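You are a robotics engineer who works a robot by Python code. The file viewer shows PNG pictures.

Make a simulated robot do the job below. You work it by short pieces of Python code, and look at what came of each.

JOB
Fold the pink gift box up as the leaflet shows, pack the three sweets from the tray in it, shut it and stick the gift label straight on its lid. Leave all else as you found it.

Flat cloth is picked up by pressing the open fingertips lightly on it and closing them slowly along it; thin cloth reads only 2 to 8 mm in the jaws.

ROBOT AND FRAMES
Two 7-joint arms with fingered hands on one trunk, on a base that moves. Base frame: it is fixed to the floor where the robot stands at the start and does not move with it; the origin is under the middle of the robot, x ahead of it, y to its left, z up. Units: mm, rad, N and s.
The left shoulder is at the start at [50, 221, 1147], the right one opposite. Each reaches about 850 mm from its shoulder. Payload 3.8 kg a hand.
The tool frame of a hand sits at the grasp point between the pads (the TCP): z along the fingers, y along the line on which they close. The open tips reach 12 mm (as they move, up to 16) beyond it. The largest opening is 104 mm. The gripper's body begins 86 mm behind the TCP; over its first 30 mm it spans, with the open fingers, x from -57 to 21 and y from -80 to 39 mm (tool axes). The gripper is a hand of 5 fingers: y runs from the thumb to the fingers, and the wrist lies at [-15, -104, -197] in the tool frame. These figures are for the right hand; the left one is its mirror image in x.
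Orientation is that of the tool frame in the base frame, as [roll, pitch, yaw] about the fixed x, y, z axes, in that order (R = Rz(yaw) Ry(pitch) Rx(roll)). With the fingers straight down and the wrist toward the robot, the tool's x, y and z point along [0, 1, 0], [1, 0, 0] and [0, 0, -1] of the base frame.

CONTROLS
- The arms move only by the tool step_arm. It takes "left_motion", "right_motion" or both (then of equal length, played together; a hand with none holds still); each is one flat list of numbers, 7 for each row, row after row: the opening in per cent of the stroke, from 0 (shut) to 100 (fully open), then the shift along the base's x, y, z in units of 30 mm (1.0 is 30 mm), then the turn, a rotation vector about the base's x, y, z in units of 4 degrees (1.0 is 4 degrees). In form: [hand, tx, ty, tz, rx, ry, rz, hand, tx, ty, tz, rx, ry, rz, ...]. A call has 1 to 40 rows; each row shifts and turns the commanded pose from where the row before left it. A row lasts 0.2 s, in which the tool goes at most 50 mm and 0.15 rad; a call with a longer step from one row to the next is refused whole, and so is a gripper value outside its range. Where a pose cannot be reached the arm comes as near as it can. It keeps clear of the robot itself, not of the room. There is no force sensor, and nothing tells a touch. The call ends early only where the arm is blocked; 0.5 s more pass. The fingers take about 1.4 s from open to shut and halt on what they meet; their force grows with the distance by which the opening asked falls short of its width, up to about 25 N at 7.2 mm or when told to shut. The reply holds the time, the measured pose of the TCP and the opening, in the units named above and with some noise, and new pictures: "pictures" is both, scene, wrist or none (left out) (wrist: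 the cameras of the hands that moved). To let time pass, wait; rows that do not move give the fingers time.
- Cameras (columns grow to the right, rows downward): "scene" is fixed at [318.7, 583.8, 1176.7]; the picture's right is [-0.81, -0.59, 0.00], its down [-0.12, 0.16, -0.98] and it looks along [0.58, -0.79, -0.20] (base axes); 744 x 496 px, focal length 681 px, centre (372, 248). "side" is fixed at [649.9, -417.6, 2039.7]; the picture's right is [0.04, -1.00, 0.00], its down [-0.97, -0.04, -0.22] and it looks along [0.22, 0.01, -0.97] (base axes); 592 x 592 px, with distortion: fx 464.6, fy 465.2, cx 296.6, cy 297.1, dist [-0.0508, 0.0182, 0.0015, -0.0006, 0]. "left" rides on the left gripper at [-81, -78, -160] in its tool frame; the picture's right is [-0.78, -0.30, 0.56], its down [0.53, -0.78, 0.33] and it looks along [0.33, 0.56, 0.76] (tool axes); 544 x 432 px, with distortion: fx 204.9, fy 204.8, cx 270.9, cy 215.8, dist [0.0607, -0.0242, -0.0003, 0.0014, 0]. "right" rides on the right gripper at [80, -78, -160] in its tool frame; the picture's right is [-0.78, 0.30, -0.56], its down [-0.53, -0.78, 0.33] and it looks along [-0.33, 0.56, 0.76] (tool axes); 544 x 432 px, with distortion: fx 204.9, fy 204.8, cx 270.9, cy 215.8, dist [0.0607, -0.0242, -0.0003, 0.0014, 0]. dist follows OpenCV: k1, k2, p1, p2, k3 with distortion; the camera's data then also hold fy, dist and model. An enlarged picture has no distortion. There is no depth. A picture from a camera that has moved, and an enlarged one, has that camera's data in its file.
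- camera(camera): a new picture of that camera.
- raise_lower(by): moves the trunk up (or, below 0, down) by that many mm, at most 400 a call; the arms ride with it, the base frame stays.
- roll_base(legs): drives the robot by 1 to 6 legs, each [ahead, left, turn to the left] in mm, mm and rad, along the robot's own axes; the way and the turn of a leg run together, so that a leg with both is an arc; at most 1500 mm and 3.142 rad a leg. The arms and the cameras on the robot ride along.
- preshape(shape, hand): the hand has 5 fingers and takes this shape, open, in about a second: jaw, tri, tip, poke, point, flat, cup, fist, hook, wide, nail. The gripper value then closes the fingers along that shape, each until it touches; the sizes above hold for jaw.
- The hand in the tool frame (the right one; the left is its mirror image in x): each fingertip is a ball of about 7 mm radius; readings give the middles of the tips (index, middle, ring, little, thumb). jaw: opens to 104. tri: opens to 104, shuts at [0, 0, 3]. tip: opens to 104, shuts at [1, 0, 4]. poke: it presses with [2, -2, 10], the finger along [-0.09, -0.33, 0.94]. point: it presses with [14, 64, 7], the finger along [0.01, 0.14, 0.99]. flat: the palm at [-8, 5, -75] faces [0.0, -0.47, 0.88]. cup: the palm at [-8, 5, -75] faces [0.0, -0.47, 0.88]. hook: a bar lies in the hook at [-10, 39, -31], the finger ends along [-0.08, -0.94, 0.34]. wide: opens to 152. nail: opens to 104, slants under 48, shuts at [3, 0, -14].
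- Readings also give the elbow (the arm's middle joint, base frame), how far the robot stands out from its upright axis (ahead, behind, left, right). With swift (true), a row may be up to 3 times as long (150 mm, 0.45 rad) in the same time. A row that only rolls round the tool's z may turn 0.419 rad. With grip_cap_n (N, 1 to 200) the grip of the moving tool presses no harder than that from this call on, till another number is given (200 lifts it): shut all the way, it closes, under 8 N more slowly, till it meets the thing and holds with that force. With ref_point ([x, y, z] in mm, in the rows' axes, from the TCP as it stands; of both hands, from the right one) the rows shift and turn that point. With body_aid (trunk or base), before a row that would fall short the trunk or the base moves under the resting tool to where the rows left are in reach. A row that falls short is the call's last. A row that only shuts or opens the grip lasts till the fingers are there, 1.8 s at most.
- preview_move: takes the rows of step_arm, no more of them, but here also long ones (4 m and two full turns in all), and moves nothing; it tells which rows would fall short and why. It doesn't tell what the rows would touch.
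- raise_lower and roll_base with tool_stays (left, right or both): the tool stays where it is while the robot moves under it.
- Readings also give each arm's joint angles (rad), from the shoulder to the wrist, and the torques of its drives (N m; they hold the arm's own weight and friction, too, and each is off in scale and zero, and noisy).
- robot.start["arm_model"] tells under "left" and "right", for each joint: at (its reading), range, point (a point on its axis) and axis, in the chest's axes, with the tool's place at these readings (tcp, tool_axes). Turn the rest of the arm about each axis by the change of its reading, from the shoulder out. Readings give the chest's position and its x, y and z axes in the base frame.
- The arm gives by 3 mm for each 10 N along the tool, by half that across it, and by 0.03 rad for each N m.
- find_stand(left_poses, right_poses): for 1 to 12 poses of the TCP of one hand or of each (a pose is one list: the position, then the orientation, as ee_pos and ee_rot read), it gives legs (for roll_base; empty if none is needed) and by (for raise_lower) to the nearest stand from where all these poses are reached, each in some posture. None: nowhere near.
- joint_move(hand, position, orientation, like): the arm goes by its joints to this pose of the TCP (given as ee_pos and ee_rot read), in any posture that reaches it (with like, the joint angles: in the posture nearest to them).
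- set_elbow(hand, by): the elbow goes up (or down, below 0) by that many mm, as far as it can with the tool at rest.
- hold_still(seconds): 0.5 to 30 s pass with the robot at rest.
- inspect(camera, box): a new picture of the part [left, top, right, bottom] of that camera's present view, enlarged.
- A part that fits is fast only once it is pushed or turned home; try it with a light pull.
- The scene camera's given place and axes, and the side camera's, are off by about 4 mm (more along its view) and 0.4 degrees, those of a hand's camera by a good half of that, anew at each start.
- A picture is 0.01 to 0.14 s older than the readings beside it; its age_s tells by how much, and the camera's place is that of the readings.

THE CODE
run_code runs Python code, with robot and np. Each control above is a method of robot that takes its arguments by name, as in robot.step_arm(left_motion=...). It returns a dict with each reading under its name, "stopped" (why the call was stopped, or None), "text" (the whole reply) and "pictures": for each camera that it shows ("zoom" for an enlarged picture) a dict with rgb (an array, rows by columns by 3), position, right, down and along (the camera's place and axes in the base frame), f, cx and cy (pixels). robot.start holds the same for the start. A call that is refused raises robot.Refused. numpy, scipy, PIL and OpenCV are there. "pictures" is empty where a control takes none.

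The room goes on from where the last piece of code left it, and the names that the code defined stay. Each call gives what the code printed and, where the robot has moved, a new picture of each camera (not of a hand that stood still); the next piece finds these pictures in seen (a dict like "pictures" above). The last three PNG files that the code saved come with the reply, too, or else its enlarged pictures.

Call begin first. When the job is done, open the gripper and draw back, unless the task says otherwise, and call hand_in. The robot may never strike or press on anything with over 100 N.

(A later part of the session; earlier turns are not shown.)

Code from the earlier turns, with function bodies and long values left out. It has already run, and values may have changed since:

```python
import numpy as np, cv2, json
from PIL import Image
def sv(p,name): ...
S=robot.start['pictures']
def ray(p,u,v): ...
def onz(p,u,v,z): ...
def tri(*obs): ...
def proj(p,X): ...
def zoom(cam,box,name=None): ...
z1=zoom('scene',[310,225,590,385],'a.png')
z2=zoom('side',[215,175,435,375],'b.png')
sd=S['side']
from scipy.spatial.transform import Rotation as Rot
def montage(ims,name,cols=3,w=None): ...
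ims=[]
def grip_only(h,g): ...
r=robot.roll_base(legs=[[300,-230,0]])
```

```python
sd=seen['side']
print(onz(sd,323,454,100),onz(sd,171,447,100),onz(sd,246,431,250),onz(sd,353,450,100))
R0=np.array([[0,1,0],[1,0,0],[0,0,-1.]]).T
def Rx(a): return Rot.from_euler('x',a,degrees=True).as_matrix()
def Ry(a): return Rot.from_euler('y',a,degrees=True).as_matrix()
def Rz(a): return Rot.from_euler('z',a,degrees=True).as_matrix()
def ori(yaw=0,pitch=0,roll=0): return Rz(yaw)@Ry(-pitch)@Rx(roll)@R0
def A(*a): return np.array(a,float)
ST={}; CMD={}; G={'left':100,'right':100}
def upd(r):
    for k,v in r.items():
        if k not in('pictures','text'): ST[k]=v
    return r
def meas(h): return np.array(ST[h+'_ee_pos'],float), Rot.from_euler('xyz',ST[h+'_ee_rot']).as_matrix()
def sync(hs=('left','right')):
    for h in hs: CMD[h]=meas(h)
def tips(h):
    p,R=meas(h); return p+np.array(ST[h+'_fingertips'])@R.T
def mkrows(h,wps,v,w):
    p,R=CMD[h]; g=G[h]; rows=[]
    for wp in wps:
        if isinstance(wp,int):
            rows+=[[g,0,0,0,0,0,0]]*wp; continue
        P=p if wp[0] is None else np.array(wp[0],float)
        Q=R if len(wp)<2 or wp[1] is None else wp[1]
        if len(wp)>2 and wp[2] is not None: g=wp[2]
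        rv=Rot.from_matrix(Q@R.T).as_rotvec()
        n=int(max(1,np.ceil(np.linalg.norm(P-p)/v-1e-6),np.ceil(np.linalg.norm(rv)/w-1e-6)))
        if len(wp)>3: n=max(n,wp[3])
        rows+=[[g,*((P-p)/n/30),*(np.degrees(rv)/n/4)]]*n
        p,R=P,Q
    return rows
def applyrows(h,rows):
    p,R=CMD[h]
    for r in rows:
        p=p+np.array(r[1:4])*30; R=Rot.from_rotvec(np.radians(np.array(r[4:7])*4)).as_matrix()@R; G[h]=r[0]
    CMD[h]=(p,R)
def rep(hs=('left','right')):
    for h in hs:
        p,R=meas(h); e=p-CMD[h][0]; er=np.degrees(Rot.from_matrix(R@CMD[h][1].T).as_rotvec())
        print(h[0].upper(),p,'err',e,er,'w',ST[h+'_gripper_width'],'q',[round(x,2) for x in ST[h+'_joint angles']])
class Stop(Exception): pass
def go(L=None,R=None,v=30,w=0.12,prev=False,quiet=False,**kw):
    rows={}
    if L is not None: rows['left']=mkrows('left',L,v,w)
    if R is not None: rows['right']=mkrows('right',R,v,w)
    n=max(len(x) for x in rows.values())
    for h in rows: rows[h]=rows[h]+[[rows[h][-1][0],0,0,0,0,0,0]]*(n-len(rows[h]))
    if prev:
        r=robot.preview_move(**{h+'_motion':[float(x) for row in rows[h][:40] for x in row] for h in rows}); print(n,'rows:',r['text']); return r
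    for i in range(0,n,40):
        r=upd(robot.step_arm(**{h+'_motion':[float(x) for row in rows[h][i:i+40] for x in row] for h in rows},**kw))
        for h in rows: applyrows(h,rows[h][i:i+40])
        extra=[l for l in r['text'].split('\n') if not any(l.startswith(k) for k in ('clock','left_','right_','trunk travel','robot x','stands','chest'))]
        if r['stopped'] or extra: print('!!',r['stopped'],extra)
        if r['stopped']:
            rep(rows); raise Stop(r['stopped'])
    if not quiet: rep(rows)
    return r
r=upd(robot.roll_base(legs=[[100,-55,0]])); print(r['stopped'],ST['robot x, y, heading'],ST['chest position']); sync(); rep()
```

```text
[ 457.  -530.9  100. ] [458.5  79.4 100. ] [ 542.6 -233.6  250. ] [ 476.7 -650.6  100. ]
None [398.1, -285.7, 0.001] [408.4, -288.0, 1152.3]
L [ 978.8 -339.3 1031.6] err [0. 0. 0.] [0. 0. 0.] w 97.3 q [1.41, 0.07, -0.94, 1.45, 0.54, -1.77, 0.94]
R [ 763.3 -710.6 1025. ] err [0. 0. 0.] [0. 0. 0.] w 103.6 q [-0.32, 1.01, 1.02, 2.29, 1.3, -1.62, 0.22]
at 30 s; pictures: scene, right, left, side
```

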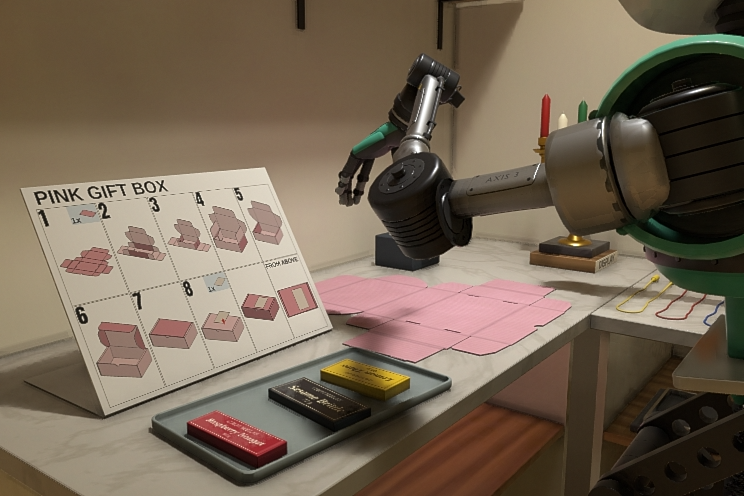

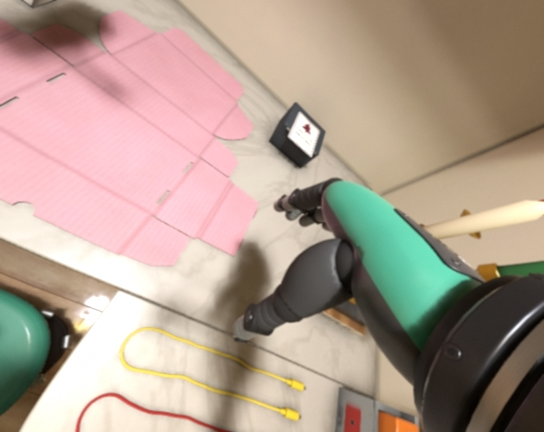

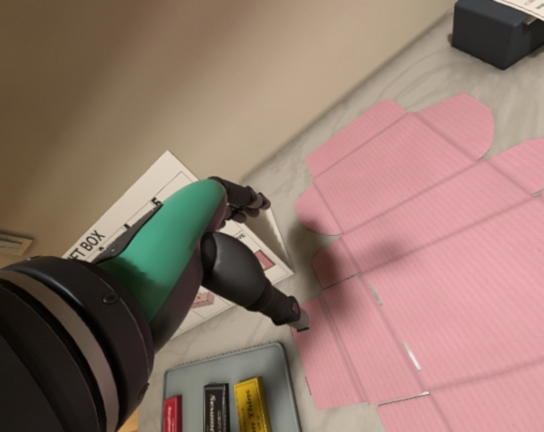

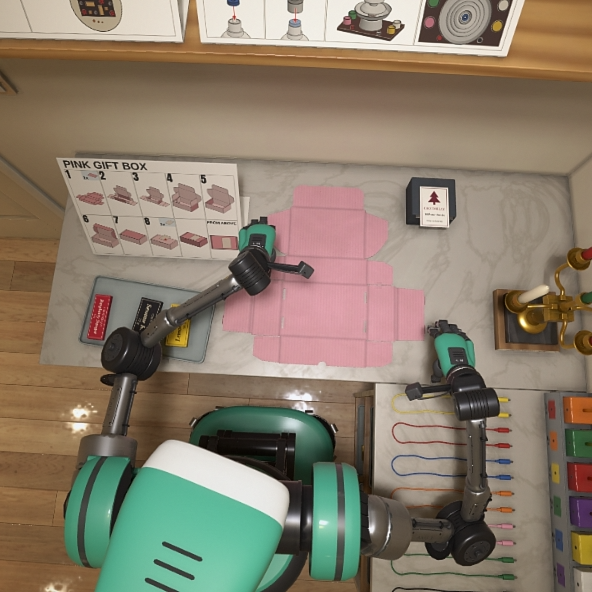

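```python
go(L=[(A(900,-130,1130),ori(-20))])
upd(robot.preshape(shape='point',hand='right'))
cal=[];handpics=[]
crops=[]
def tipto(h,P,R,off): return A(*P)-R@A(*off)
for P,yw in [((850,-720,900),0),((1080,-640,900),10),((1040,-400,900),40),((820,-380,900),50),((930,-520,1030),30)]:
    R=ori(yw,25)
    go(R=[(tipto('right',P,R,(14,62,0)),R),2],quiet=True)
    t=np.mean([ (upd(robot.hold_still(seconds=0.5)),tips('right')[0])[1] for _ in range(2)],0)
    rep(['right'])
    e={'t':t}
    for cam in('side','scene'):
        u,v=proj(S[cam],t)[0]
        W,H=(50,50) if cam=='side' else (62,41)
        p=zoom(cam,[u-W,v-H,u+W,v+H]); e[cam]=p
        q=proj(p,t)[0]; x0,y0=int(q[0])-130,int(q[1])-130; e[cam+'0']=(x0,y0)
        im=p['rgb'][y0:y0+260,x0:x0+260].copy(); cv2.drawMarker(im,(130,130),(0,255,0),cv2.MARKER_CROSS,10,1); crops.append(im)
    cal.append(e)
    handpics.append(('right',robot.camera(camera='right')['pictures']['right'],meas('right')))
montage(crops[0::2]+crops[1::2],'a.png',5)
```

```text
!! None ["left joints allow a turn about the tool's z of: [2.094, -2.618]"]
L [ 897.2 -127.2 1130.1] err [-2.8  2.8  0.1] [-0.1  0.2  0.1] w 97.3 q [1.43, 0.77, -0.66, 1.94, 1.2, -1.78, 0.55]
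!! None ["right joints allow a turn about the tool's z of: [5.061, -3.491]"]
R [ 791.8 -733.5  874.7] err [-2.   0.5  0.9] [ 0.1 -0.1  0.3] w 0.0 q [-0.47, 0.41, 0.78, 2.24, 1.07, -0.87, -0.35]
!! None ["right joints allow a turn about the tool's z of: [3.491, -2.094]"]
R [1026.8 -662.5  875. ] err [-0.3  1.   1.2] [-0.1 -0.3  0.1] w 0.0 q [0.4, 0.64, 0.06, 1.61, 0.87, -0.83, -0.27]
!! None ["right joints allow a turn about the tool's z of: [2.967, -2.618]"]
R [1006.6 -446.7  876.2] err [0.6 0.1 2.4] [-0.3  0.1 -0.3] w 0.0 q [0.53, 0.5, -0.24, 1.69, 1.04, -0.94, -0.48]
!! None ["right joints allow a turn about the tool's z of: [0.349, -3.491]"]
R [ 793.1 -431.1  874.6] err [-1.5  0.9  0.8] [-0.2 -0.2 -0. ] w 0.0 q [-0.23, 0.69, 0.1, 2.38, 1.21, -0.91, -0.53]
!! None ["right joints allow a turn about the tool's z of: [1.571, -3.142]"]
R [ 886.7 -561.1 1005.8] err [-1.6 -0.9  2. ] [-0.1  0.   0.1] w 0.0 q [0.12, 0.87, 0.33, 2.22, 1.25, -1.1, -0.14]
at 54 s; pictures: scene, right, left, side, a.png
```

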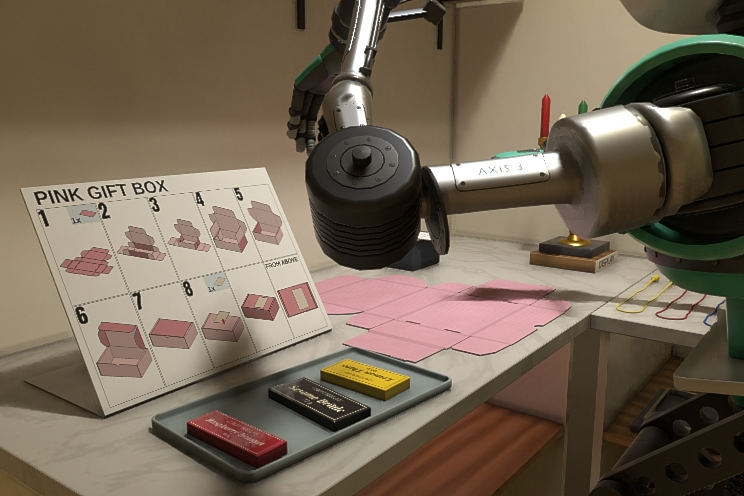

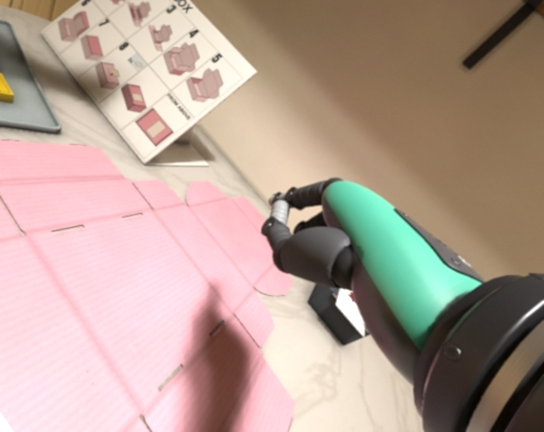

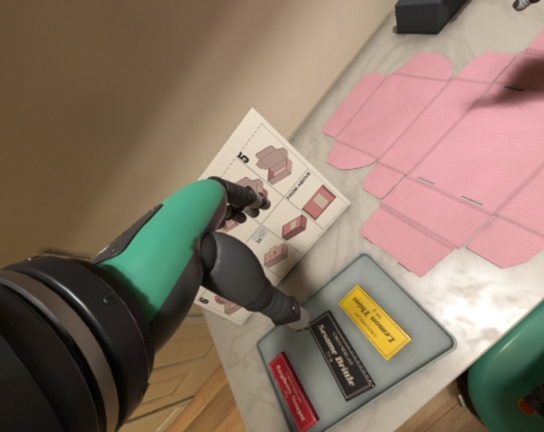

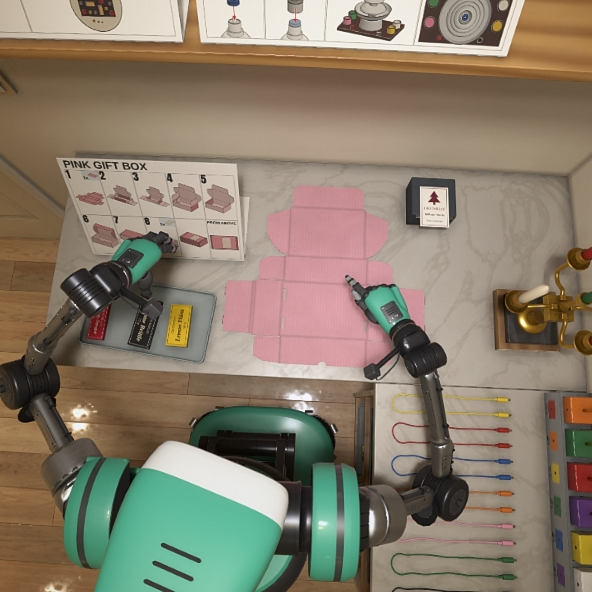

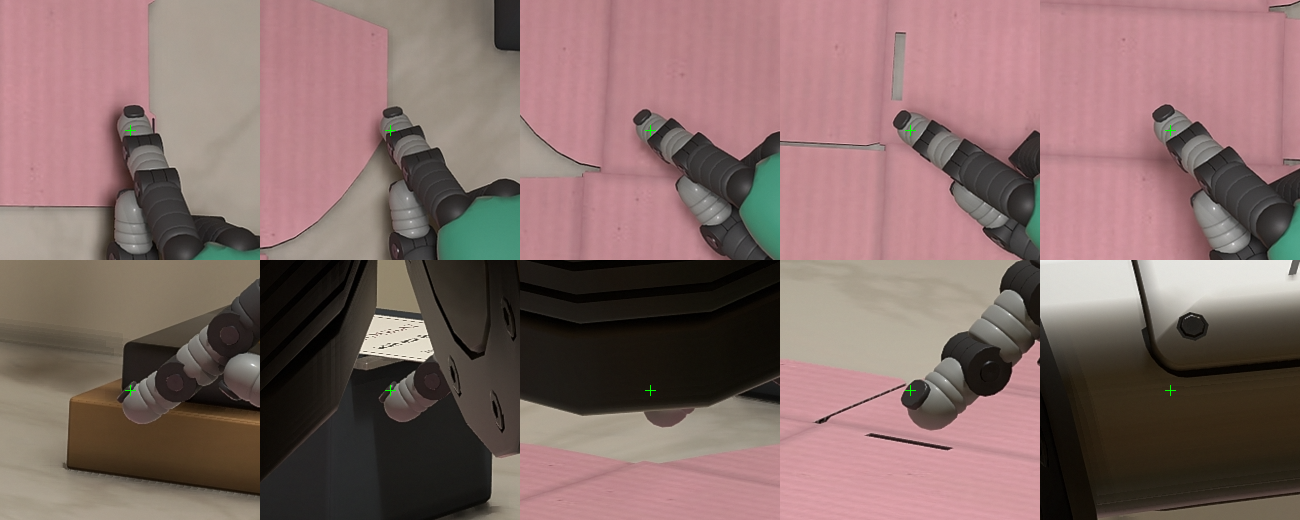

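```python
from scipy.optimize import least_squares
from scipy.spatial import cKDTree
from skimage import measure
```

```text
Traceback (most recent call last):
  File "code11", line 4, in <module>
    from skimage import measure
ModuleNotFoundError: No module named 'skimage'
at 54 s; pictures: none, as the robot has not moved
```

```python
def rays(p,uv):
    uv=np.array(uv,float).reshape(-1,2)
    f=p['f']; fy=p.get('fy',f) or f
    if p.get('dist') is not None:
        K=np.array([[f,0,p['cx']],[0,fy,p['cy']],[0,0,1.]])
        q=cv2.undistortPointsIter(uv[None],K,np.array(p['dist'],float),None,None,(3,100,1e-9)).reshape(-1,2)
    else: q=(uv-[p['cx'],p['cy']])/[f,fy]
    return np.c_[q,np.ones(len(q))]
def axes(p):
    M=np.array([p['right'],p['down'],p['along']],float).T
    U,_,Vt=np.linalg.svd(M); return U@Vt
def outline(p,up=3):
    im=cv2.resize(p['rgb'],None,fx=up,fy=up,interpolation=cv2.INTER_CUBIC)
    lab=cv2.cvtColor(cv2.GaussianBlur(im,(0,0),up*0.6),cv2.COLOR_RGB2LAB).astype(float)
    a=lab[...,1]-128; b=lab[...,2]-128
    s=a-0.3*b
    core=(s>14)&(lab[...,0]>110)
    n,l,st,_=cv2.connectedComponentsWithStats(core.astype(np.uint8)); k=1+np.argmax(st[1:,4])
    th=(np.median(s[l==k])+(-1.5))/2
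    m=((s>th)&(lab[...,0]>80)).astype(np.uint8)
    n,l2,st,_=cv2.connectedComponentsWithStats(m); k2=np.bincount(l2[l==k]).argmax()
    c=max(cv2.findContours((l2==k2).astype(np.uint8),cv2.RETR_EXTERNAL,cv2.CHAIN_APPROX_NONE)[0],key=len)[:,0].astype(float)
    H,W=m.shape; c=c[(c[:,0]>6)&(c[:,1]>6)&(c[:,0]<W-7)&(c[:,1]<H-7)]
    return (c+0.5)/up   # pixel-corner convention
obs=[('scene',z1),('left',S['left']),('right',S['right']),('left',seen['left'])]+[(h,p) for h,p,_ in handpics]
OB=[(n,p,rays(p,outline(p)[::12])) for n,p in obs]
refr=rays(z2,outline(z2))
names=['side','scene','left','right']
def corr(p,c):
    M=axes(p); return np.array(p['position'])+M@c[:3], M@Rot.from_rotvec(np.radians(c[3:])).as_matrix()
def plane(p,c,r,z):
    o,M=corr(p,c); d=r@M.T; return (o+d*((z-o[2])/d[:,2:3]))[:,:2]
tipobs=[('side',i,uv) for i,uv in enumerate([(133,122),(136,122),(128,123),(126,123),(126,119)])]+[('scene',i,uv) for i,uv in enumerate([(141,146),(141,144),(148,147),(151,147)])]
def res(x):
    C=dict(zip(names,x[:24].reshape(4,6))); z=x[24]
    T=cKDTree(plane(z2,C['side'],refr,z)); out=[]
    for n,p,r in OB:
        d,_=T.query(plane(p,C[n],r,z)); out.append(np.sqrt(np.log1p((d/1.5)**2))*0.35)
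    for n,i,uv in tipobs:
        p=cal[i][n]; o,M=corr(p,C[n]); d=M@rays(p,np.array(uv)+cal[i][n+'0'])[0]; d/=np.linalg.norm(d)
        e=cal[i]['t']-o; out.append((e-d*(d@e))/1.5)
    for n in names:
        s=1 if n in('side','scene') else .6
        out.append(C[n]/(s*A(4,4,6,.4,.4,.4)))
    return np.concatenate(out)
x=np.r_[np.zeros(24),817]
sol=least_squares(res,x,diff_step=None,x_scale=np.r_[np.tile([1,1,1,.1,.1,.1],4),1],max_nfev=150)
x=sol.x; print(np.round(x[:24].reshape(4,6),2).tolist(),x[24],sol.cost)
CC=dict(zip(names,x[:24].reshape(4,6))); ZC=x[24]
T=cKDTree(plane(z2,CC['side'],refr,ZC))
for n,p,r in OB: d,_=T.query(plane(p,CC[n],r,ZC)); print(n,len(d),np.percentile(d,[25,50,75]))
print(res(x)[-24-27:-24].reshape(-1,3)*1.5)
```

```text
[[4.01, 2.18, 0.69, -0.03, -0.23, 0.07], [-4.78, -2.21, 3.69, 0.09, 0.06, -0.09], [-0.58, 0.9, -2.55, 0.11, -0.17, -0.15], [-0.75, -0.04, 5.79, 0.01, -0.12, 0.07]] 822.399864897569 218.0146687909176
scene 442 [0.2 0.3 0.6]
left 96 [0.3 0.5 0.7]
right 102 [0.5 1.2 2.7]
left 176 [0.2 0.4 0.8]
right 178 [0.6 1.  1.8]
right 146 [0.5 0.9 1.3]
right 257 [ 0.5 15.8 76.5]
right 229 [ 1.9 33.1 72.3]
right 201 [ 0.7  1.6 44.8]
[[-0.7 -0.4 -0. ]
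 [-0.4  1.2 -0.4]
 [-0.1 -1.7 -0.1]
 [-0.2 -2.5 -0.1]
 [-1.3 -2.1 -0.2]
 [-0.3 -0.2  0.3]
 [ 0.3  0.1  0.1]
 [ 1.7  1.   0.8]
 [ 1.5  0.8 -0.2]]
at 54 s; pictures: none, as the robot has not moved
```

```python
def fix(p,n):
    o,M=corr(p,CC[n]); q=dict(p); q['position']=o; q['right'],q['down'],q['along']=M.T; q['cx']=p['cx']; q['cy']=p['cy']; return q
SF={n:fix(S[n],n) for n in('side','scene')}
def cam(n): return fix(robot.camera(camera=n)['pictures'][n],n)
def zm(n,box,name=None): return fix(zoom(n,box,name),n)
def look(n,P,rad,name=None):
    base=SF[n] if n in SF else cam(n)
    u,v=proj(base,P)[0]; d=np.linalg.norm(np.array(P)-base['position']); r=rad*base['f']/d
    H,W=base['rgb'].shape[:2]; rw=r*W/H
    rw=min(rw,W/2); r=min(r,H/2); u=np.clip(u,rw,W-rw); v=np.clip(v,r,H-r)
    return zm(n,[u-rw,v-r,u+rw,v+r],name)
def topview(p,z,x0,x1,y0,y1,s=2,grid=50):
    xs=x1-(np.arange(int((x1-x0)*s))+.5)/s; ys=y1-(np.arange(int((y1-y0)*s))+.5)/s
    X,Y=np.meshgrid(xs,ys,indexing='ij'); uv=proj(p,np.c_[X.ravel(),Y.ravel(),np.full(X.size,z)]).reshape(*X.shape,2).astype(np.float32)-0.5
    im=cv2.remap(p['rgb'],uv[...,0],uv[...,1],cv2.INTER_CUBIC)
    if grid:
        for xx in range(int(np.ceil(x0/grid))*grid,int(x1),grid):
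            for yy in range(int(np.ceil(y0/grid))*grid,int(y1),grid):
                cv2.drawMarker(im,(int((y1-yy)*s),int((x1-xx)*s)),(0,0,255),cv2.MARKER_CROSS,5,1)
            cv2.putText(im,str(xx),(0,int((x1-xx)*s)+4),0,.4,(0,0,255),1)
        for yy in range(int(np.ceil(y0/grid))*grid,int(y1),grid): cv2.putText(im,str(yy),(int((y1-yy)*s)-18,10),0,.4,(0,0,255),1)
    return im
def save(im,name): Image.fromarray(im['rgb'] if isinstance(im,dict) else im).save(name)
z2f=fix(z2,'side')
save(topview(z2f,ZC,700,1280,-780,-190,2),'a.png')
```

```text
at 54 s; pictures: a.png
```

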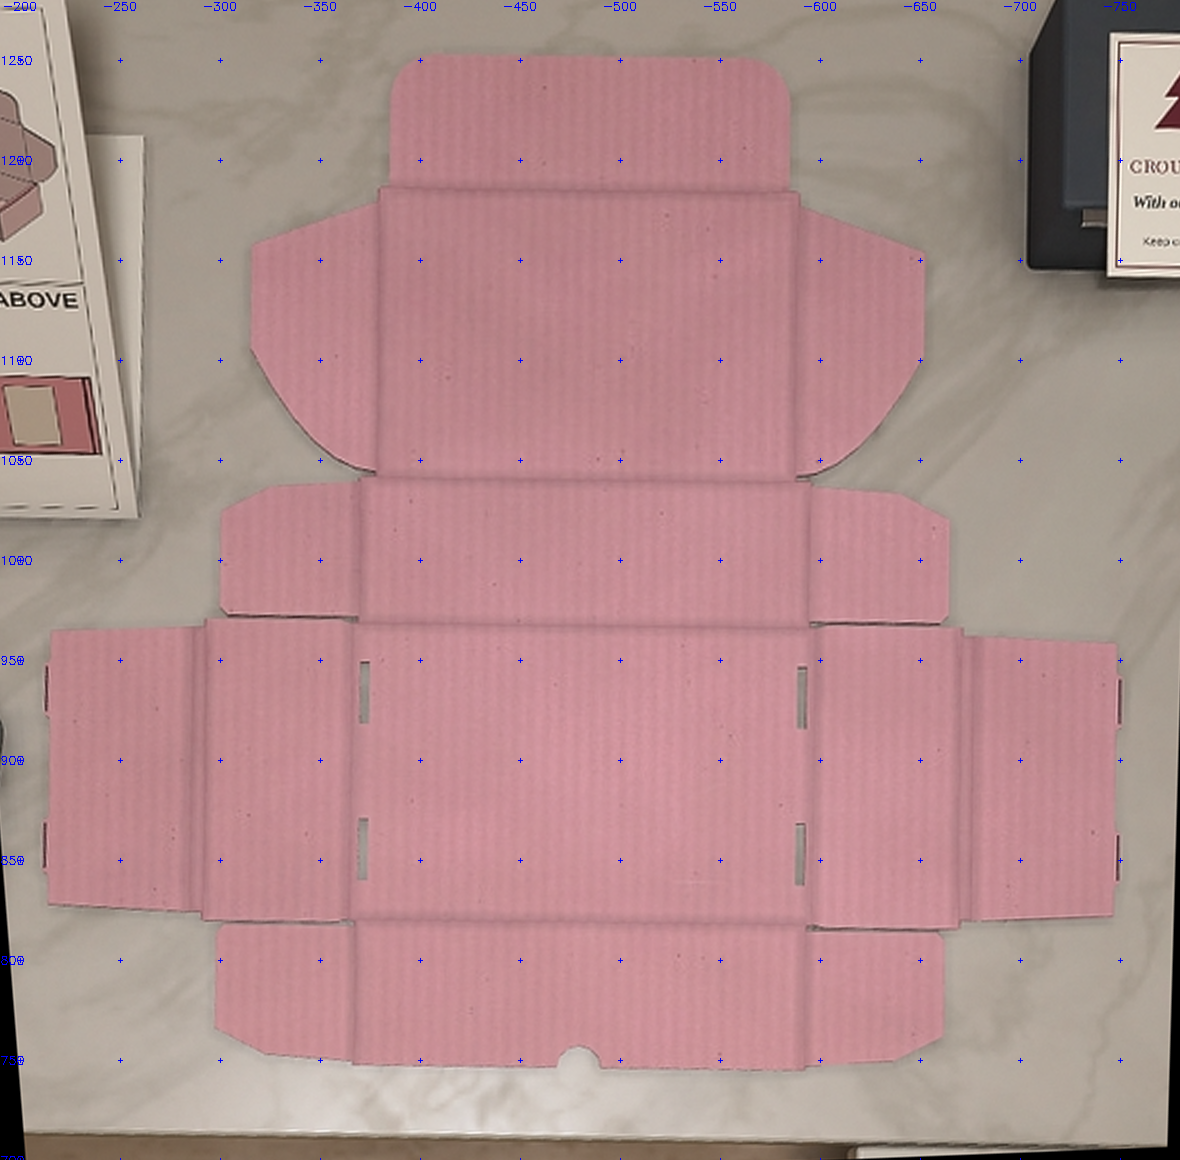

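```python
_skip=('clock','left_','right_','trunk travel','robot x','stands','chest','left joints allow','right joints allow')
import inspect as _i
def go(L=None,R=None,v=30,w=0.12,prev=False,quiet=False,**kw):
    rows={}
    if L is not None: rows['left']=mkrows('left',L,v,w)
    if R is not None: rows['right']=mkrows('right',R,v,w)
    n=max(len(x) for x in rows.values())
    for h in rows: rows[h]=rows[h]+[[rows[h][-1][0],0,0,0,0,0,0]]*(n-len(rows[h]))
    if prev:
        r=robot.preview_move(**{h+'_motion':[float(x) for row in rows[h][:40] for x in row] for h in rows}); print(n,'rows:',r['text']); return r
    for i in range(0,n,40):
        r=upd(robot.step_arm(**{h+'_motion':[float(x) for row in rows[h][i:i+40] for x in row] for h in rows},**kw))
        for h in rows: applyrows(h,rows[h][i:i+40])
        extra=[l for l in r['text'].split('\n') if not l.startswith(_skip)]
        if r['stopped'] or extra: print('!!',r['stopped'],extra)
        if r['stopped']:
            rep(rows); raise Stop(r['stopped'])
    if not quiet: rep(rows)
    return r
def grip(h,g,**kw):
    G[h]=g; r=upd(robot.step_arm(**{h+'_motion':[g,0,0,0,0,0,0]},**kw)); return ST[h+'_gripper_width']
def shape(h,s):
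    r=upd(robot.preshape(shape=s,hand=h)); G[h]=100
    if r['stopped']: print(r['stopped'])
r=upd(robot.raise_lower(by=100)); print(r['stopped'],ST['chest position'],ST['chest axes']); sync()
r=upd(robot.set_elbow(hand='left',by=120)); print(ST['left_elbow'])
go(R=[(A(850,-400,900),ori(-35))])
ims=[]
for sh,gs in [('hook',[100,60]),('nail',[80,60,45]),('flat',[100])]:
    shape('right',sh)
    for g in gs:
        grip('right',g); print(sh,g,ST['right_gripper_width'],ST['right_fingertips'])
        ims.append(look('scene',(860,-400,940),75))
montage(ims,'a.png',3,600)
```

```text
None [379.6, -285.9, 1253.4] [[0.9988, -0.001, -0.0482], [0.001, 1.0, 0.0], [0.0482, 0.0, 0.9988]]
[602.6, 154.6, 1306.6]
R [ 851.1 -397.3  902.3] err [1.1 2.7 2.3] [-0.3 -0.   0.1] w 0.0 q [0.35, 0.23, -0.65, 1.93, -0.26, -1.82, 1.15]
hook 100 40.0 [[8.4, 32.3, -16.9], [-11.0, 36.6, -9.9], [-28.0, 30.7, -15.3], [-46.1, 21.4, -30.5], [49.4, 47.2, -41.1]]
hook 60 23.4 [[7.2, 14.0, -30.5], [-10.2, 15.5, -24.7], [-28.3, 10.8, -29.2], [-45.4, 6.5, -41.5], [44.0, 51.5, -43.3]]
nail 80 83.8 [[-0.3, 47.3, 4.6], [-9.3, -3.3, -48.1], [-25.0, -7.5, -55.4], [-35.9, -8.0, -61.9], [0.2, -48.8, 2.7]]
nail 60 63.7 [[0.3, 34.0, -1.8], [-9.3, -3.3, -48.1], [-25.0, -7.5, -55.4], [-35.9, -8.0, -61.9], [-1.0, -35.2, -3.7]]
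nail 45 47.9 [[1.8, 31.3, -13.8], [-9.6, -4.4, -47.0], [-25.4, -7.4, -54.3], [-35.9, -8.4, -61.2], [0.6, -31.0, -14.0]]
flat 100 96.0 [[11.1, 95.7, -24.6], [-11.5, 105.9, -18.9], [-32.6, 98.0, -23.8], [-54.2, 76.4, -35.3], [41.9, 55.7, -48.1]]
at 73 s; pictures: scene, right, left, side, a.png
```

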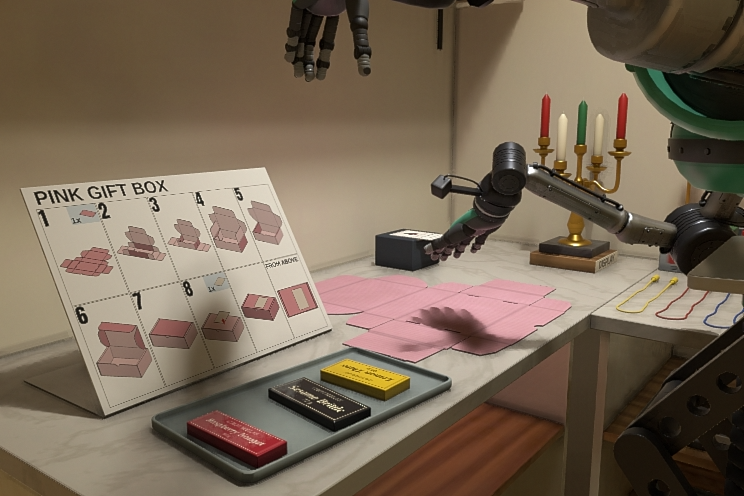

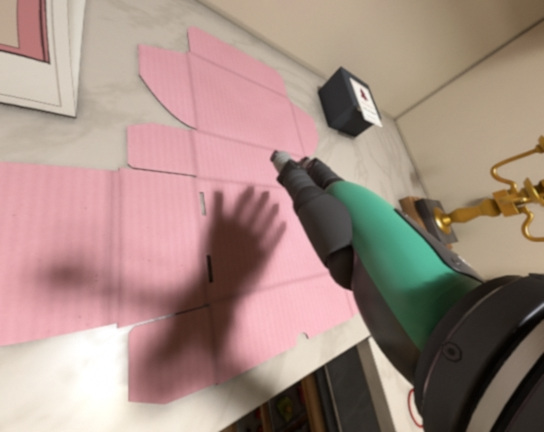

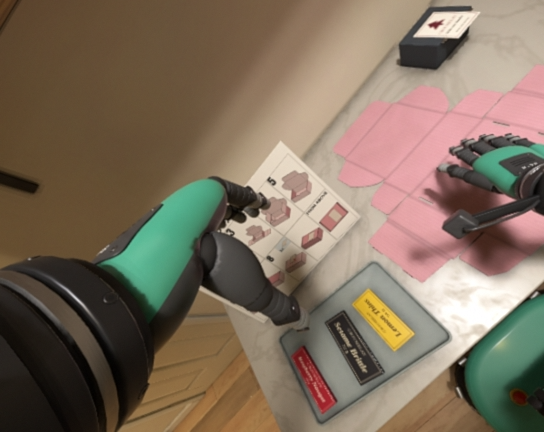

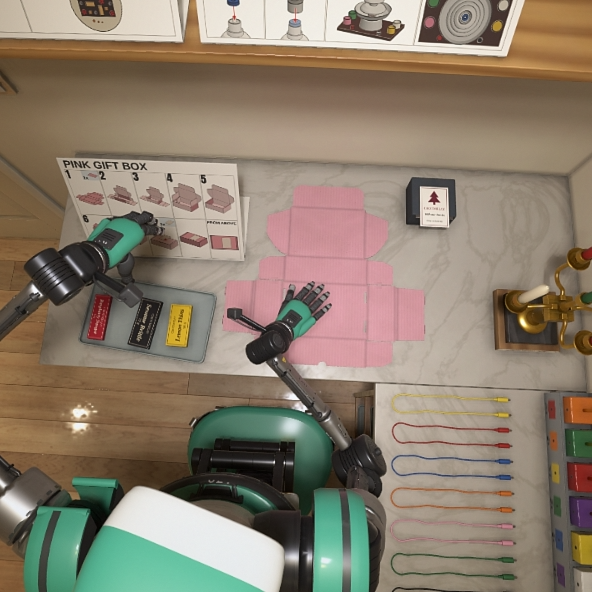

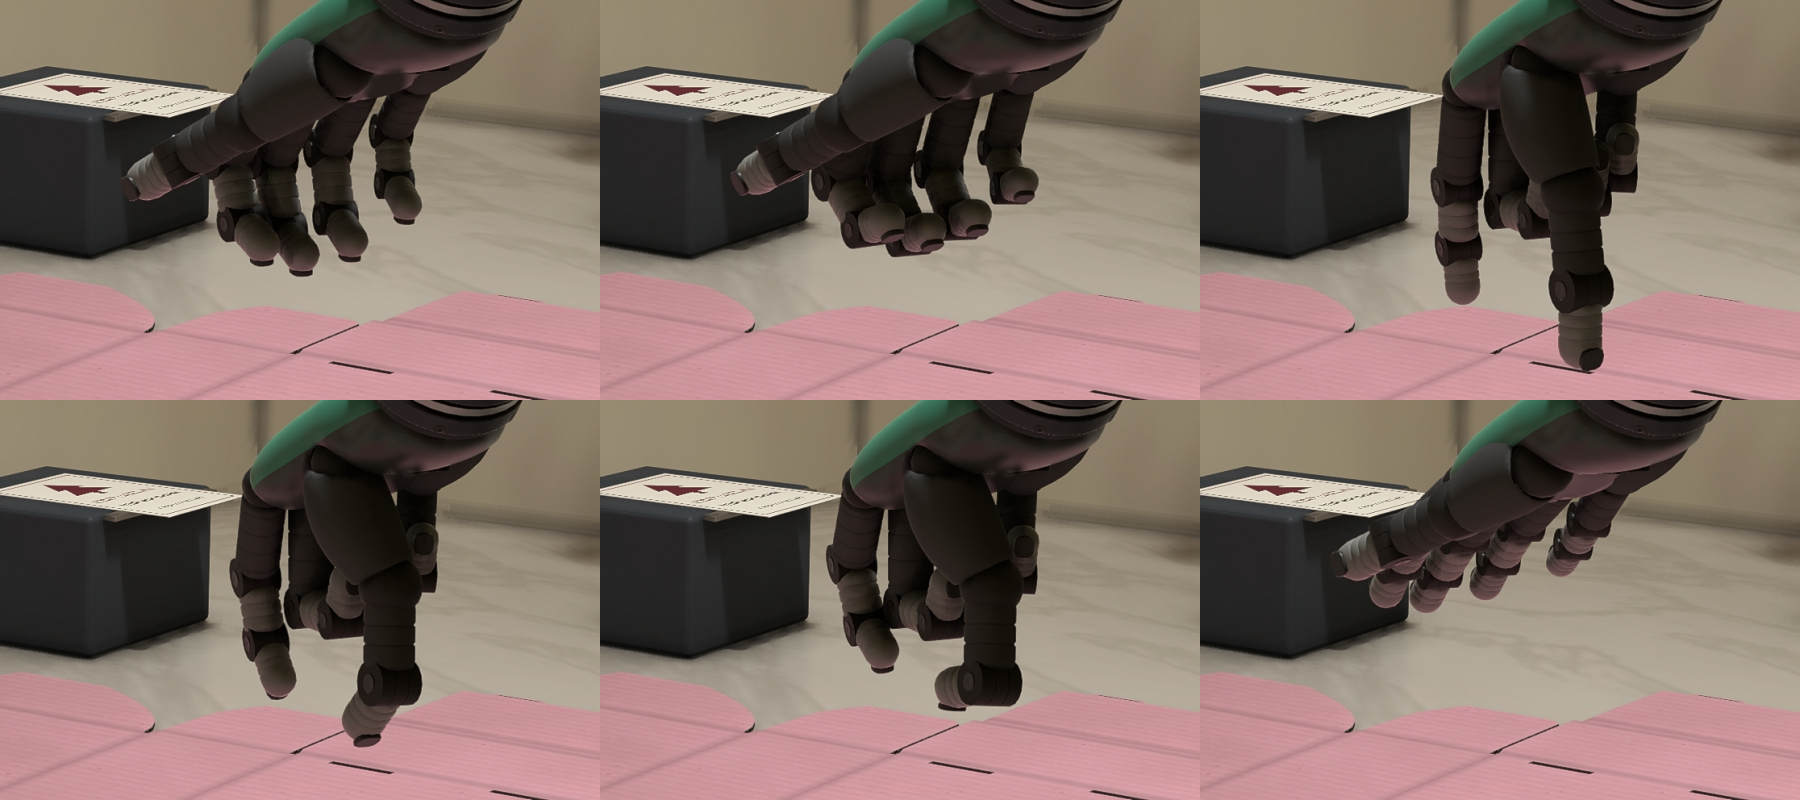

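```python
BOX={'c':A(893,-481),'a':-0.76}; ZT=819.
def B(u,v,z=0): 
    q=Rz(BOX['a'])@A(u,v,0); return A(BOX['c'][0]+q[0],BOX['c'][1]+q[1],ZT+z)
AM=robot.start['arm_model']
def chest(): return np.array(ST['chest position'],float), np.array(ST['chest axes'],float).T
def fk(h,q):
    m=AM[h]; Rm=np.eye(3); t=np.zeros(3); pts=[];ax=[]
    for i in range(7):
        a=np.array(m['axis'][i]); a=a/np.linalg.norm(a); p=np.array(m['point'][i],float)
        pw=Rm@p+t; aw=Rm@a; pts.append(pw); ax.append(aw)
        Q=Rot.from_rotvec(aw*(q[i]-m['at'][i])).as_matrix(); Rm=Q@Rm; t=Q@(t-pw)+pw
    c,C=chest()
    return c+C@(Rm@np.array(m['tcp'])+t), C@Rm@np.array(m['tool_axes']).T, c+np.array(pts)@C.T, np.array(ax)@C.T
def jac(h,q=None):
    p,R,pts,ax=fk(h,ST[h+'_joint angles'] if q is None else q)
    return np.r_[np.cross(ax,p-pts).T/1000,ax.T]
def tq(h): return np.array(ST[h+'_joint torques'],float)
def force(h,t0):
    J=jac(h)[:3]; return -np.linalg.lstsq(J.T,tq(h)-t0,rcond=None)[0]
go(R=[(A(800,-680,950),ori(0,4))])
shape('right','nail'); grip('right',45)
go(L=[(A(900,-420,1000),ori(-70),60),(A(900,-420,850),)])
go(L=[(A(900,-420,842),),2],v=4); t0=tq('left')
for z in (839,836,834,832,830,828):
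    go(L=[(A(900,-420,z),),2],quiet=True); print(z,meas('left')[0],tips('left')[:,2],force('left',t0))
```

```text
R [ 800.1 -678.6  952.8] err [0.1 1.4 2.8] [-0.3 -0.2  0.2] w 96.0 q [-0.47, 0.92, 0.46, 2.19, 0.84, -1.07, 0.27]
L [ 900.  -420.4  851.4] err [-0.  -0.4  1.4] [-0.1  0.1 -0.2] w 63.1 q [1.23, 0.12, -1.62, 1.09, 1.45, -0.69, -0.3]
L [ 900.6 -420.8  842.8] err [ 0.6 -0.8  0.8] [-0.1  0.  -0.1] w 63.1 q [1.21, 0.1, -1.62, 1.07, 1.45, -0.68, -0.32]
839 [ 900.4 -420.7  840.2] [836.4 835.8 840.2 851.5 837.7] [-1.7  2.7  2.1]
836 [ 899.7 -420.3  836.6] [832.8 832.2 836.6 847.9 834.1] [-1.7  2.2  2.6]
834 [ 900.4 -421.2  835.3] [831.5 830.9 835.4 846.7 832.8] [ 0.7 -0.4  0.3]
832 [ 900.6 -421.6  835. ] [831.2 831.8 835.1 846.4 832.5] [ 1.4 -0.6  2.5]
830 [ 900.3 -421.8  835.4] [832.1 831.9 835.6 846.9 832.9] [-2.4  2.9  8.8]
828 [ 900.2 -422.   834.8] [832.9 831.5 835.2 846.5 832.1] [0.9 0.3 9.2]
at 90 s; pictures: scene, right, left, side
```

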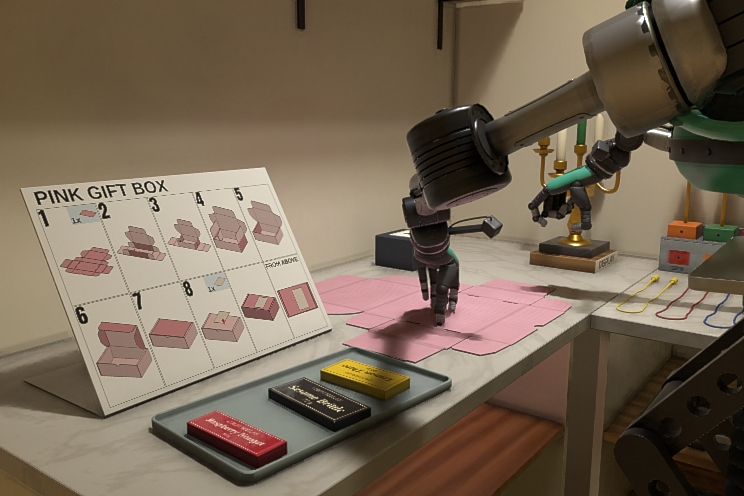

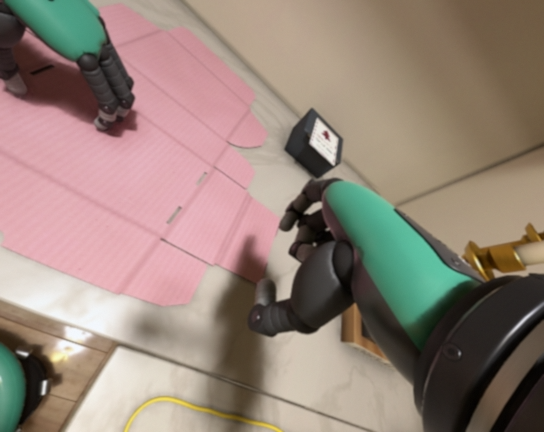

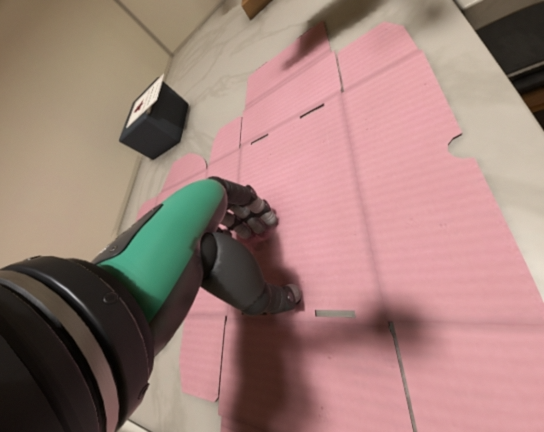

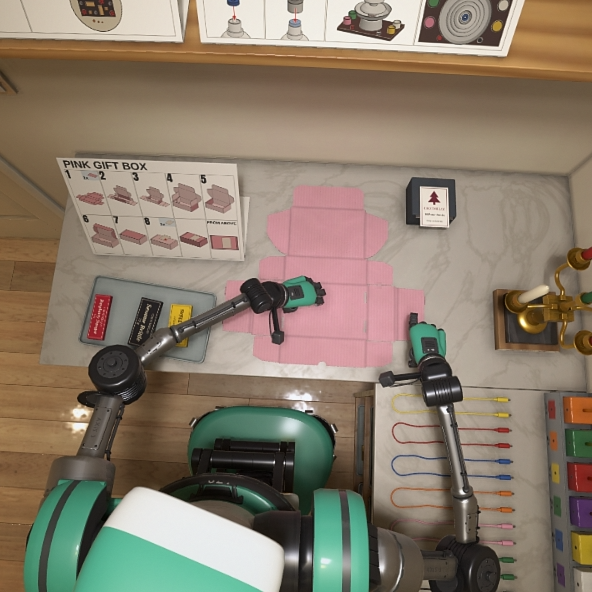

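```python
ZT=820.
Rr=ori(0,4)
go(R=[(A(762,-560,880),Rr),(A(762,-560,830),)])
go(R=[(A(762,-560,824),),2],v=4); t0=tq('right')
for z in (821,819,817,815,813):
    go(R=[(A(762,-560,z),),2],quiet=True); print(z,meas('right')[0],tips('right')[[0,4]].ravel(),force('right',t0))
montage([look('scene',(760,-560,830),45),look('left',(750,-560,825),50)],'a.png',2)
```

```text
R [ 763.1 -559.4  832.3] err [1.1 0.6 2.3] [-0.2 -0.2  0.1] w 47.7 q [-0.45, 0.68, -0.03, 2.22, 0.23, -0.95, 0.52]
R [ 762.2 -558.3  825.4] err [0.2 1.7 1.4] [-0.2 -0.1  0. ] w 47.7 q [-0.45, 0.67, -0.04, 2.21, 0.23, -0.94, 0.52]
821 [ 762.7 -559.2  823.4] [ 792.5 -557.8  840.   731.5 -558.7  835.6] [-3.3 -0.6  2.3]
819 [ 762.1 -558.6  820.7] [ 791.9 -557.2  837.3  730.9 -558.1  832.9] [-2.5  0.1  2.3]
817 [ 764.8 -558.3  819.6] [ 794.6 -556.9  836.2  733.6 -557.8  831.8] [-2.8 -0.6  2.3]
815 [ 764.1 -560.1  817. ] [ 793.9 -558.7  833.6  732.9 -559.6  829.2] [-2.   0.4  1.5]
813 [ 763.7 -560.4  815. ] [ 793.5 -559.   831.6  732.  -559.3  828. ] [-2.   0.6  2.4]
at 97 s; pictures: scene, right, side, a.png
```

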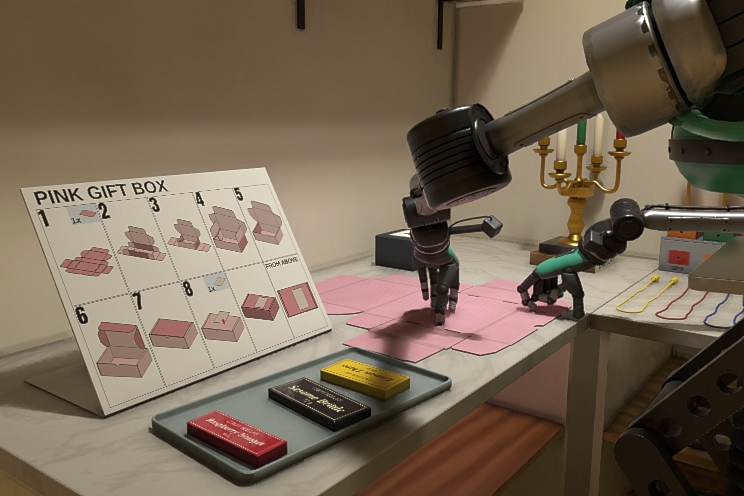

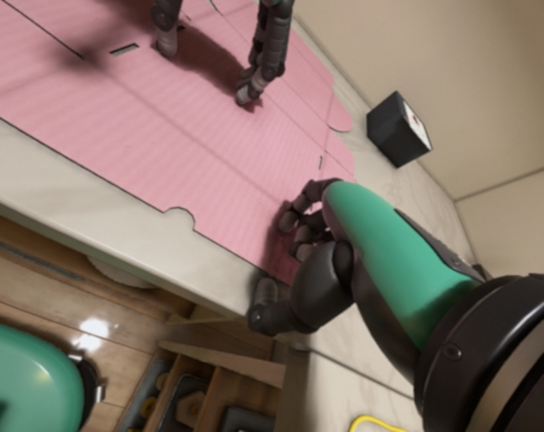

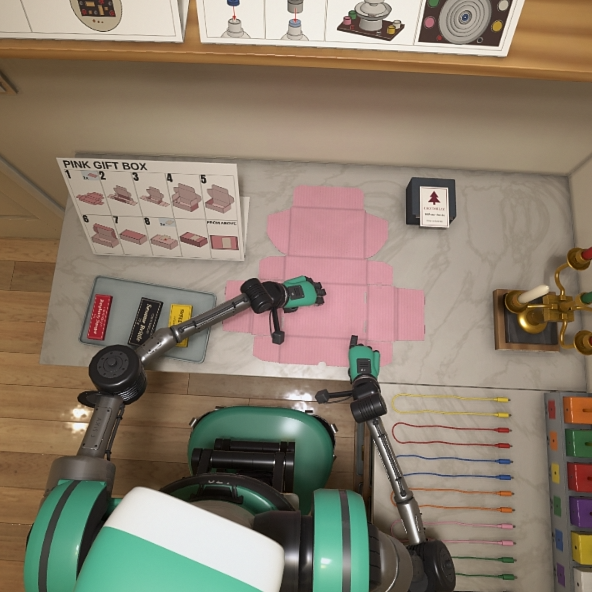

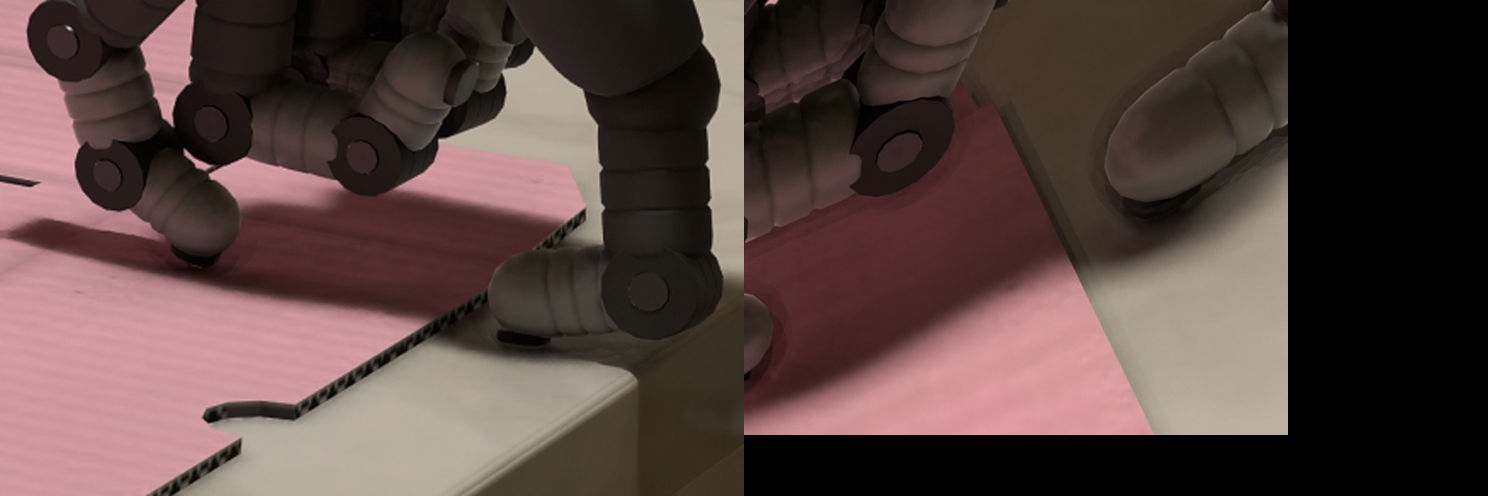

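```python
Rr=ori(0,6)
ims=[]
go(R=[(A(762,-560,811),Rr),2],quiet=True); print(meas('right')[0],tips('right')[[0,4]].ravel(),force('right',t0))
ims.append(look('scene',(750,-560,828),25))
for xx in (768,772,776):
    go(R=[(A(xx,-560,811),Rr),2],v=3,quiet=True); print(meas('right')[0],tips('right')[[0,4]].ravel(),force('right',t0))
    ims.append(look('scene',(750,-560,828),25))
montage(ims,'a.png',2,600)
```

```text
[ 763.4 -558.8  818.1] [ 792.7 -557.4  835.6  731.3 -557.7  830.1] [-2.9  0.   6.7]
[ 768.7 -559.8  815.9] [ 798.  -558.4  833.4  735.5 -559.7  826.7] [-4.5 -0.2  7.8]
[ 772.9 -558.2  817.8] [ 802.2 -556.9  835.3  740.6 -557.2  828.5] [-6.8  0.2  8.3]
[ 775.6 -558.5  816.7] [ 804.9 -557.2  834.2  743.4 -557.4  828.4] [-10.9  -1.4  10.1]
at 102 s; pictures: scene, right, left, side, a.png
```

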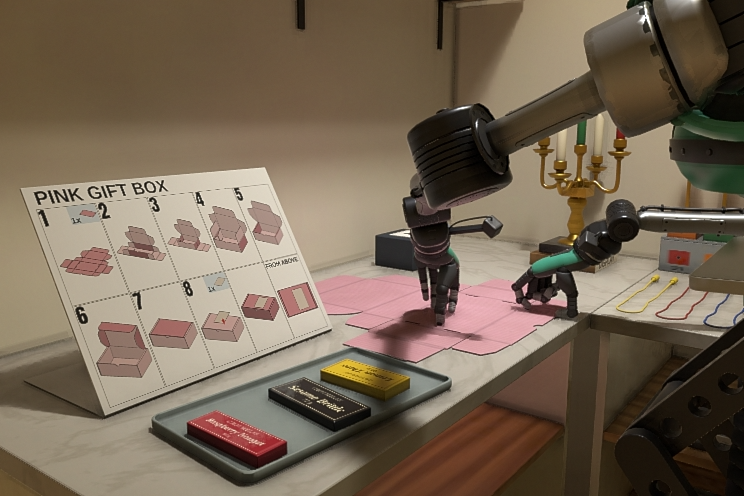

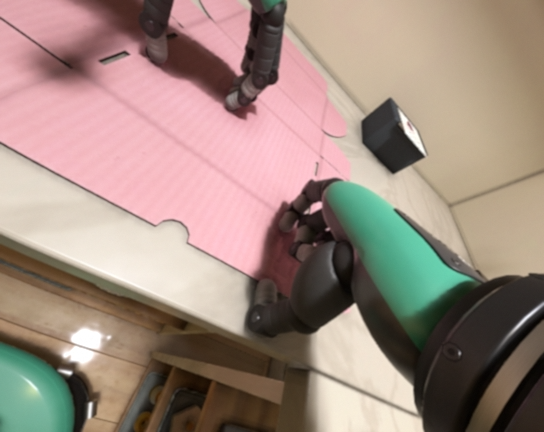

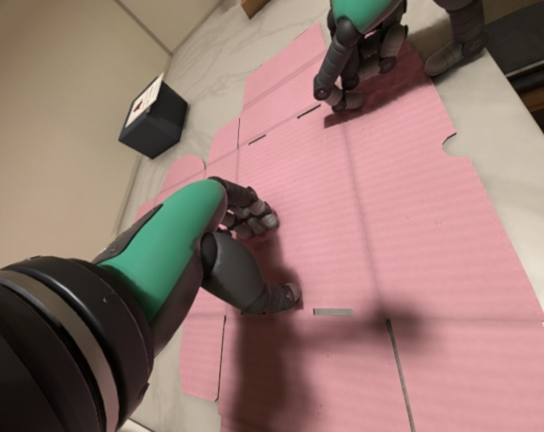

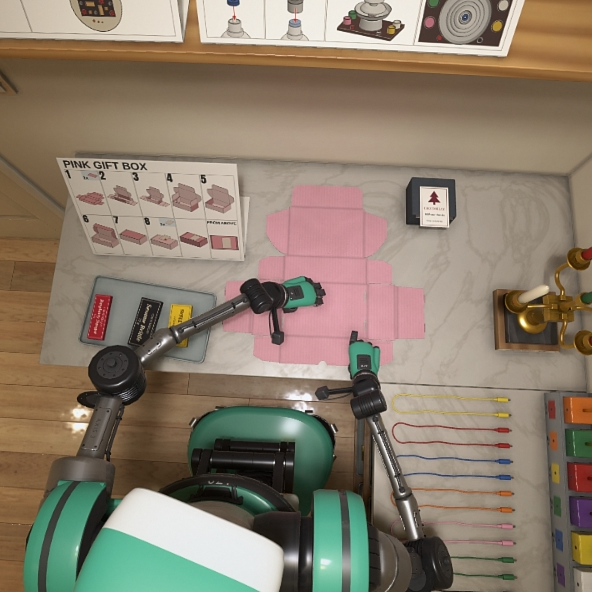

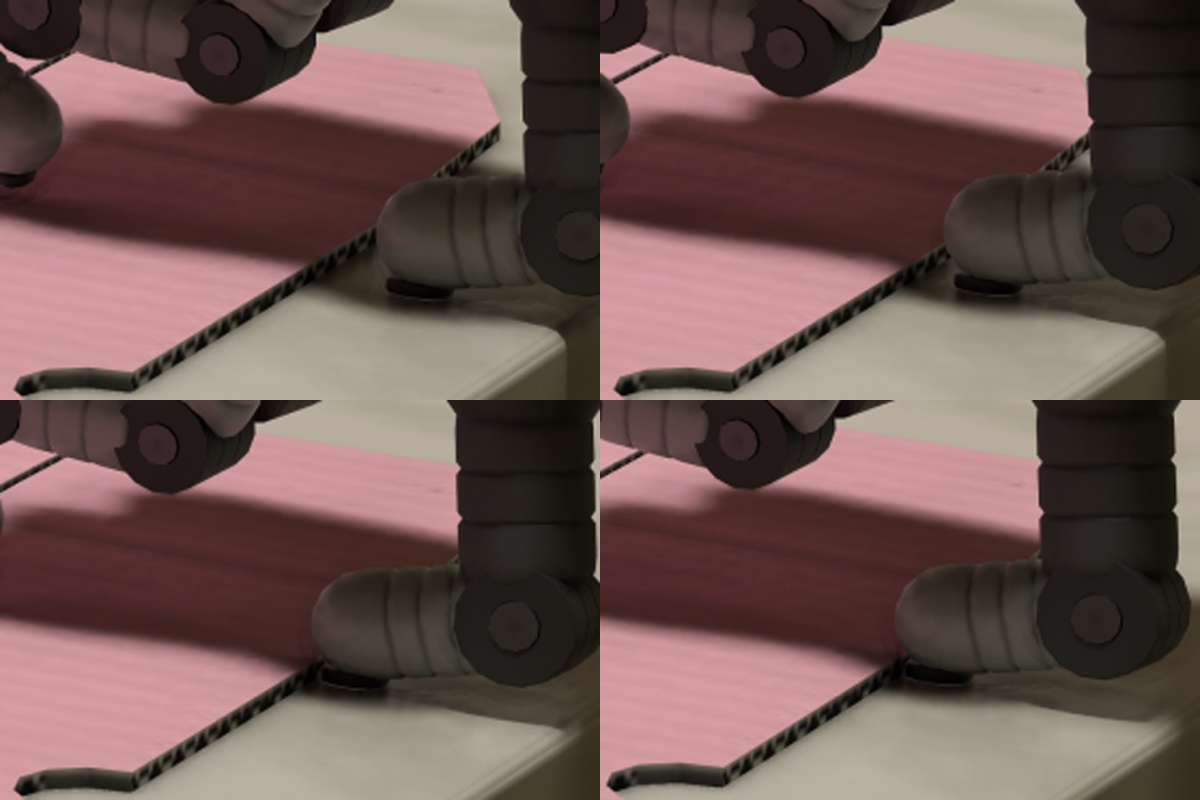

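```python
ims=[]
for xx,z in ((776,817),(777,821),(778,826),(780,833)):
    go(R=[(A(xx,-560,z),Rr),2],v=3,quiet=True); print(meas('right')[0],tips('right')[[0,4]].ravel(),force('right',t0))
    ims.append(look('scene',(750,-560,832),25))
montage(ims,'a.png',2,500)
```

```text
[ 777.1 -560.5  819.4] [ 806.3 -559.1  837.1  744.8 -559.5  831. ] [-6.1 -0.3  3. ]
[ 778.1 -558.5  824. ] [ 807.3 -557.1  841.7  745.3 -557.6  834.2] [ 0.   0.8 -0.5]
[ 779.4 -559.   828.7] [ 808.6 -557.6  846.3  746.7 -558.1  838.9] [-3.1  0.4  2. ]
[ 781.8 -558.6  836.6] [ 811.  -557.2  854.2  749.1 -557.7  846.8] [-3.6  0.9  1.8]
at 106 s; pictures: scene, right, side, a.png
```

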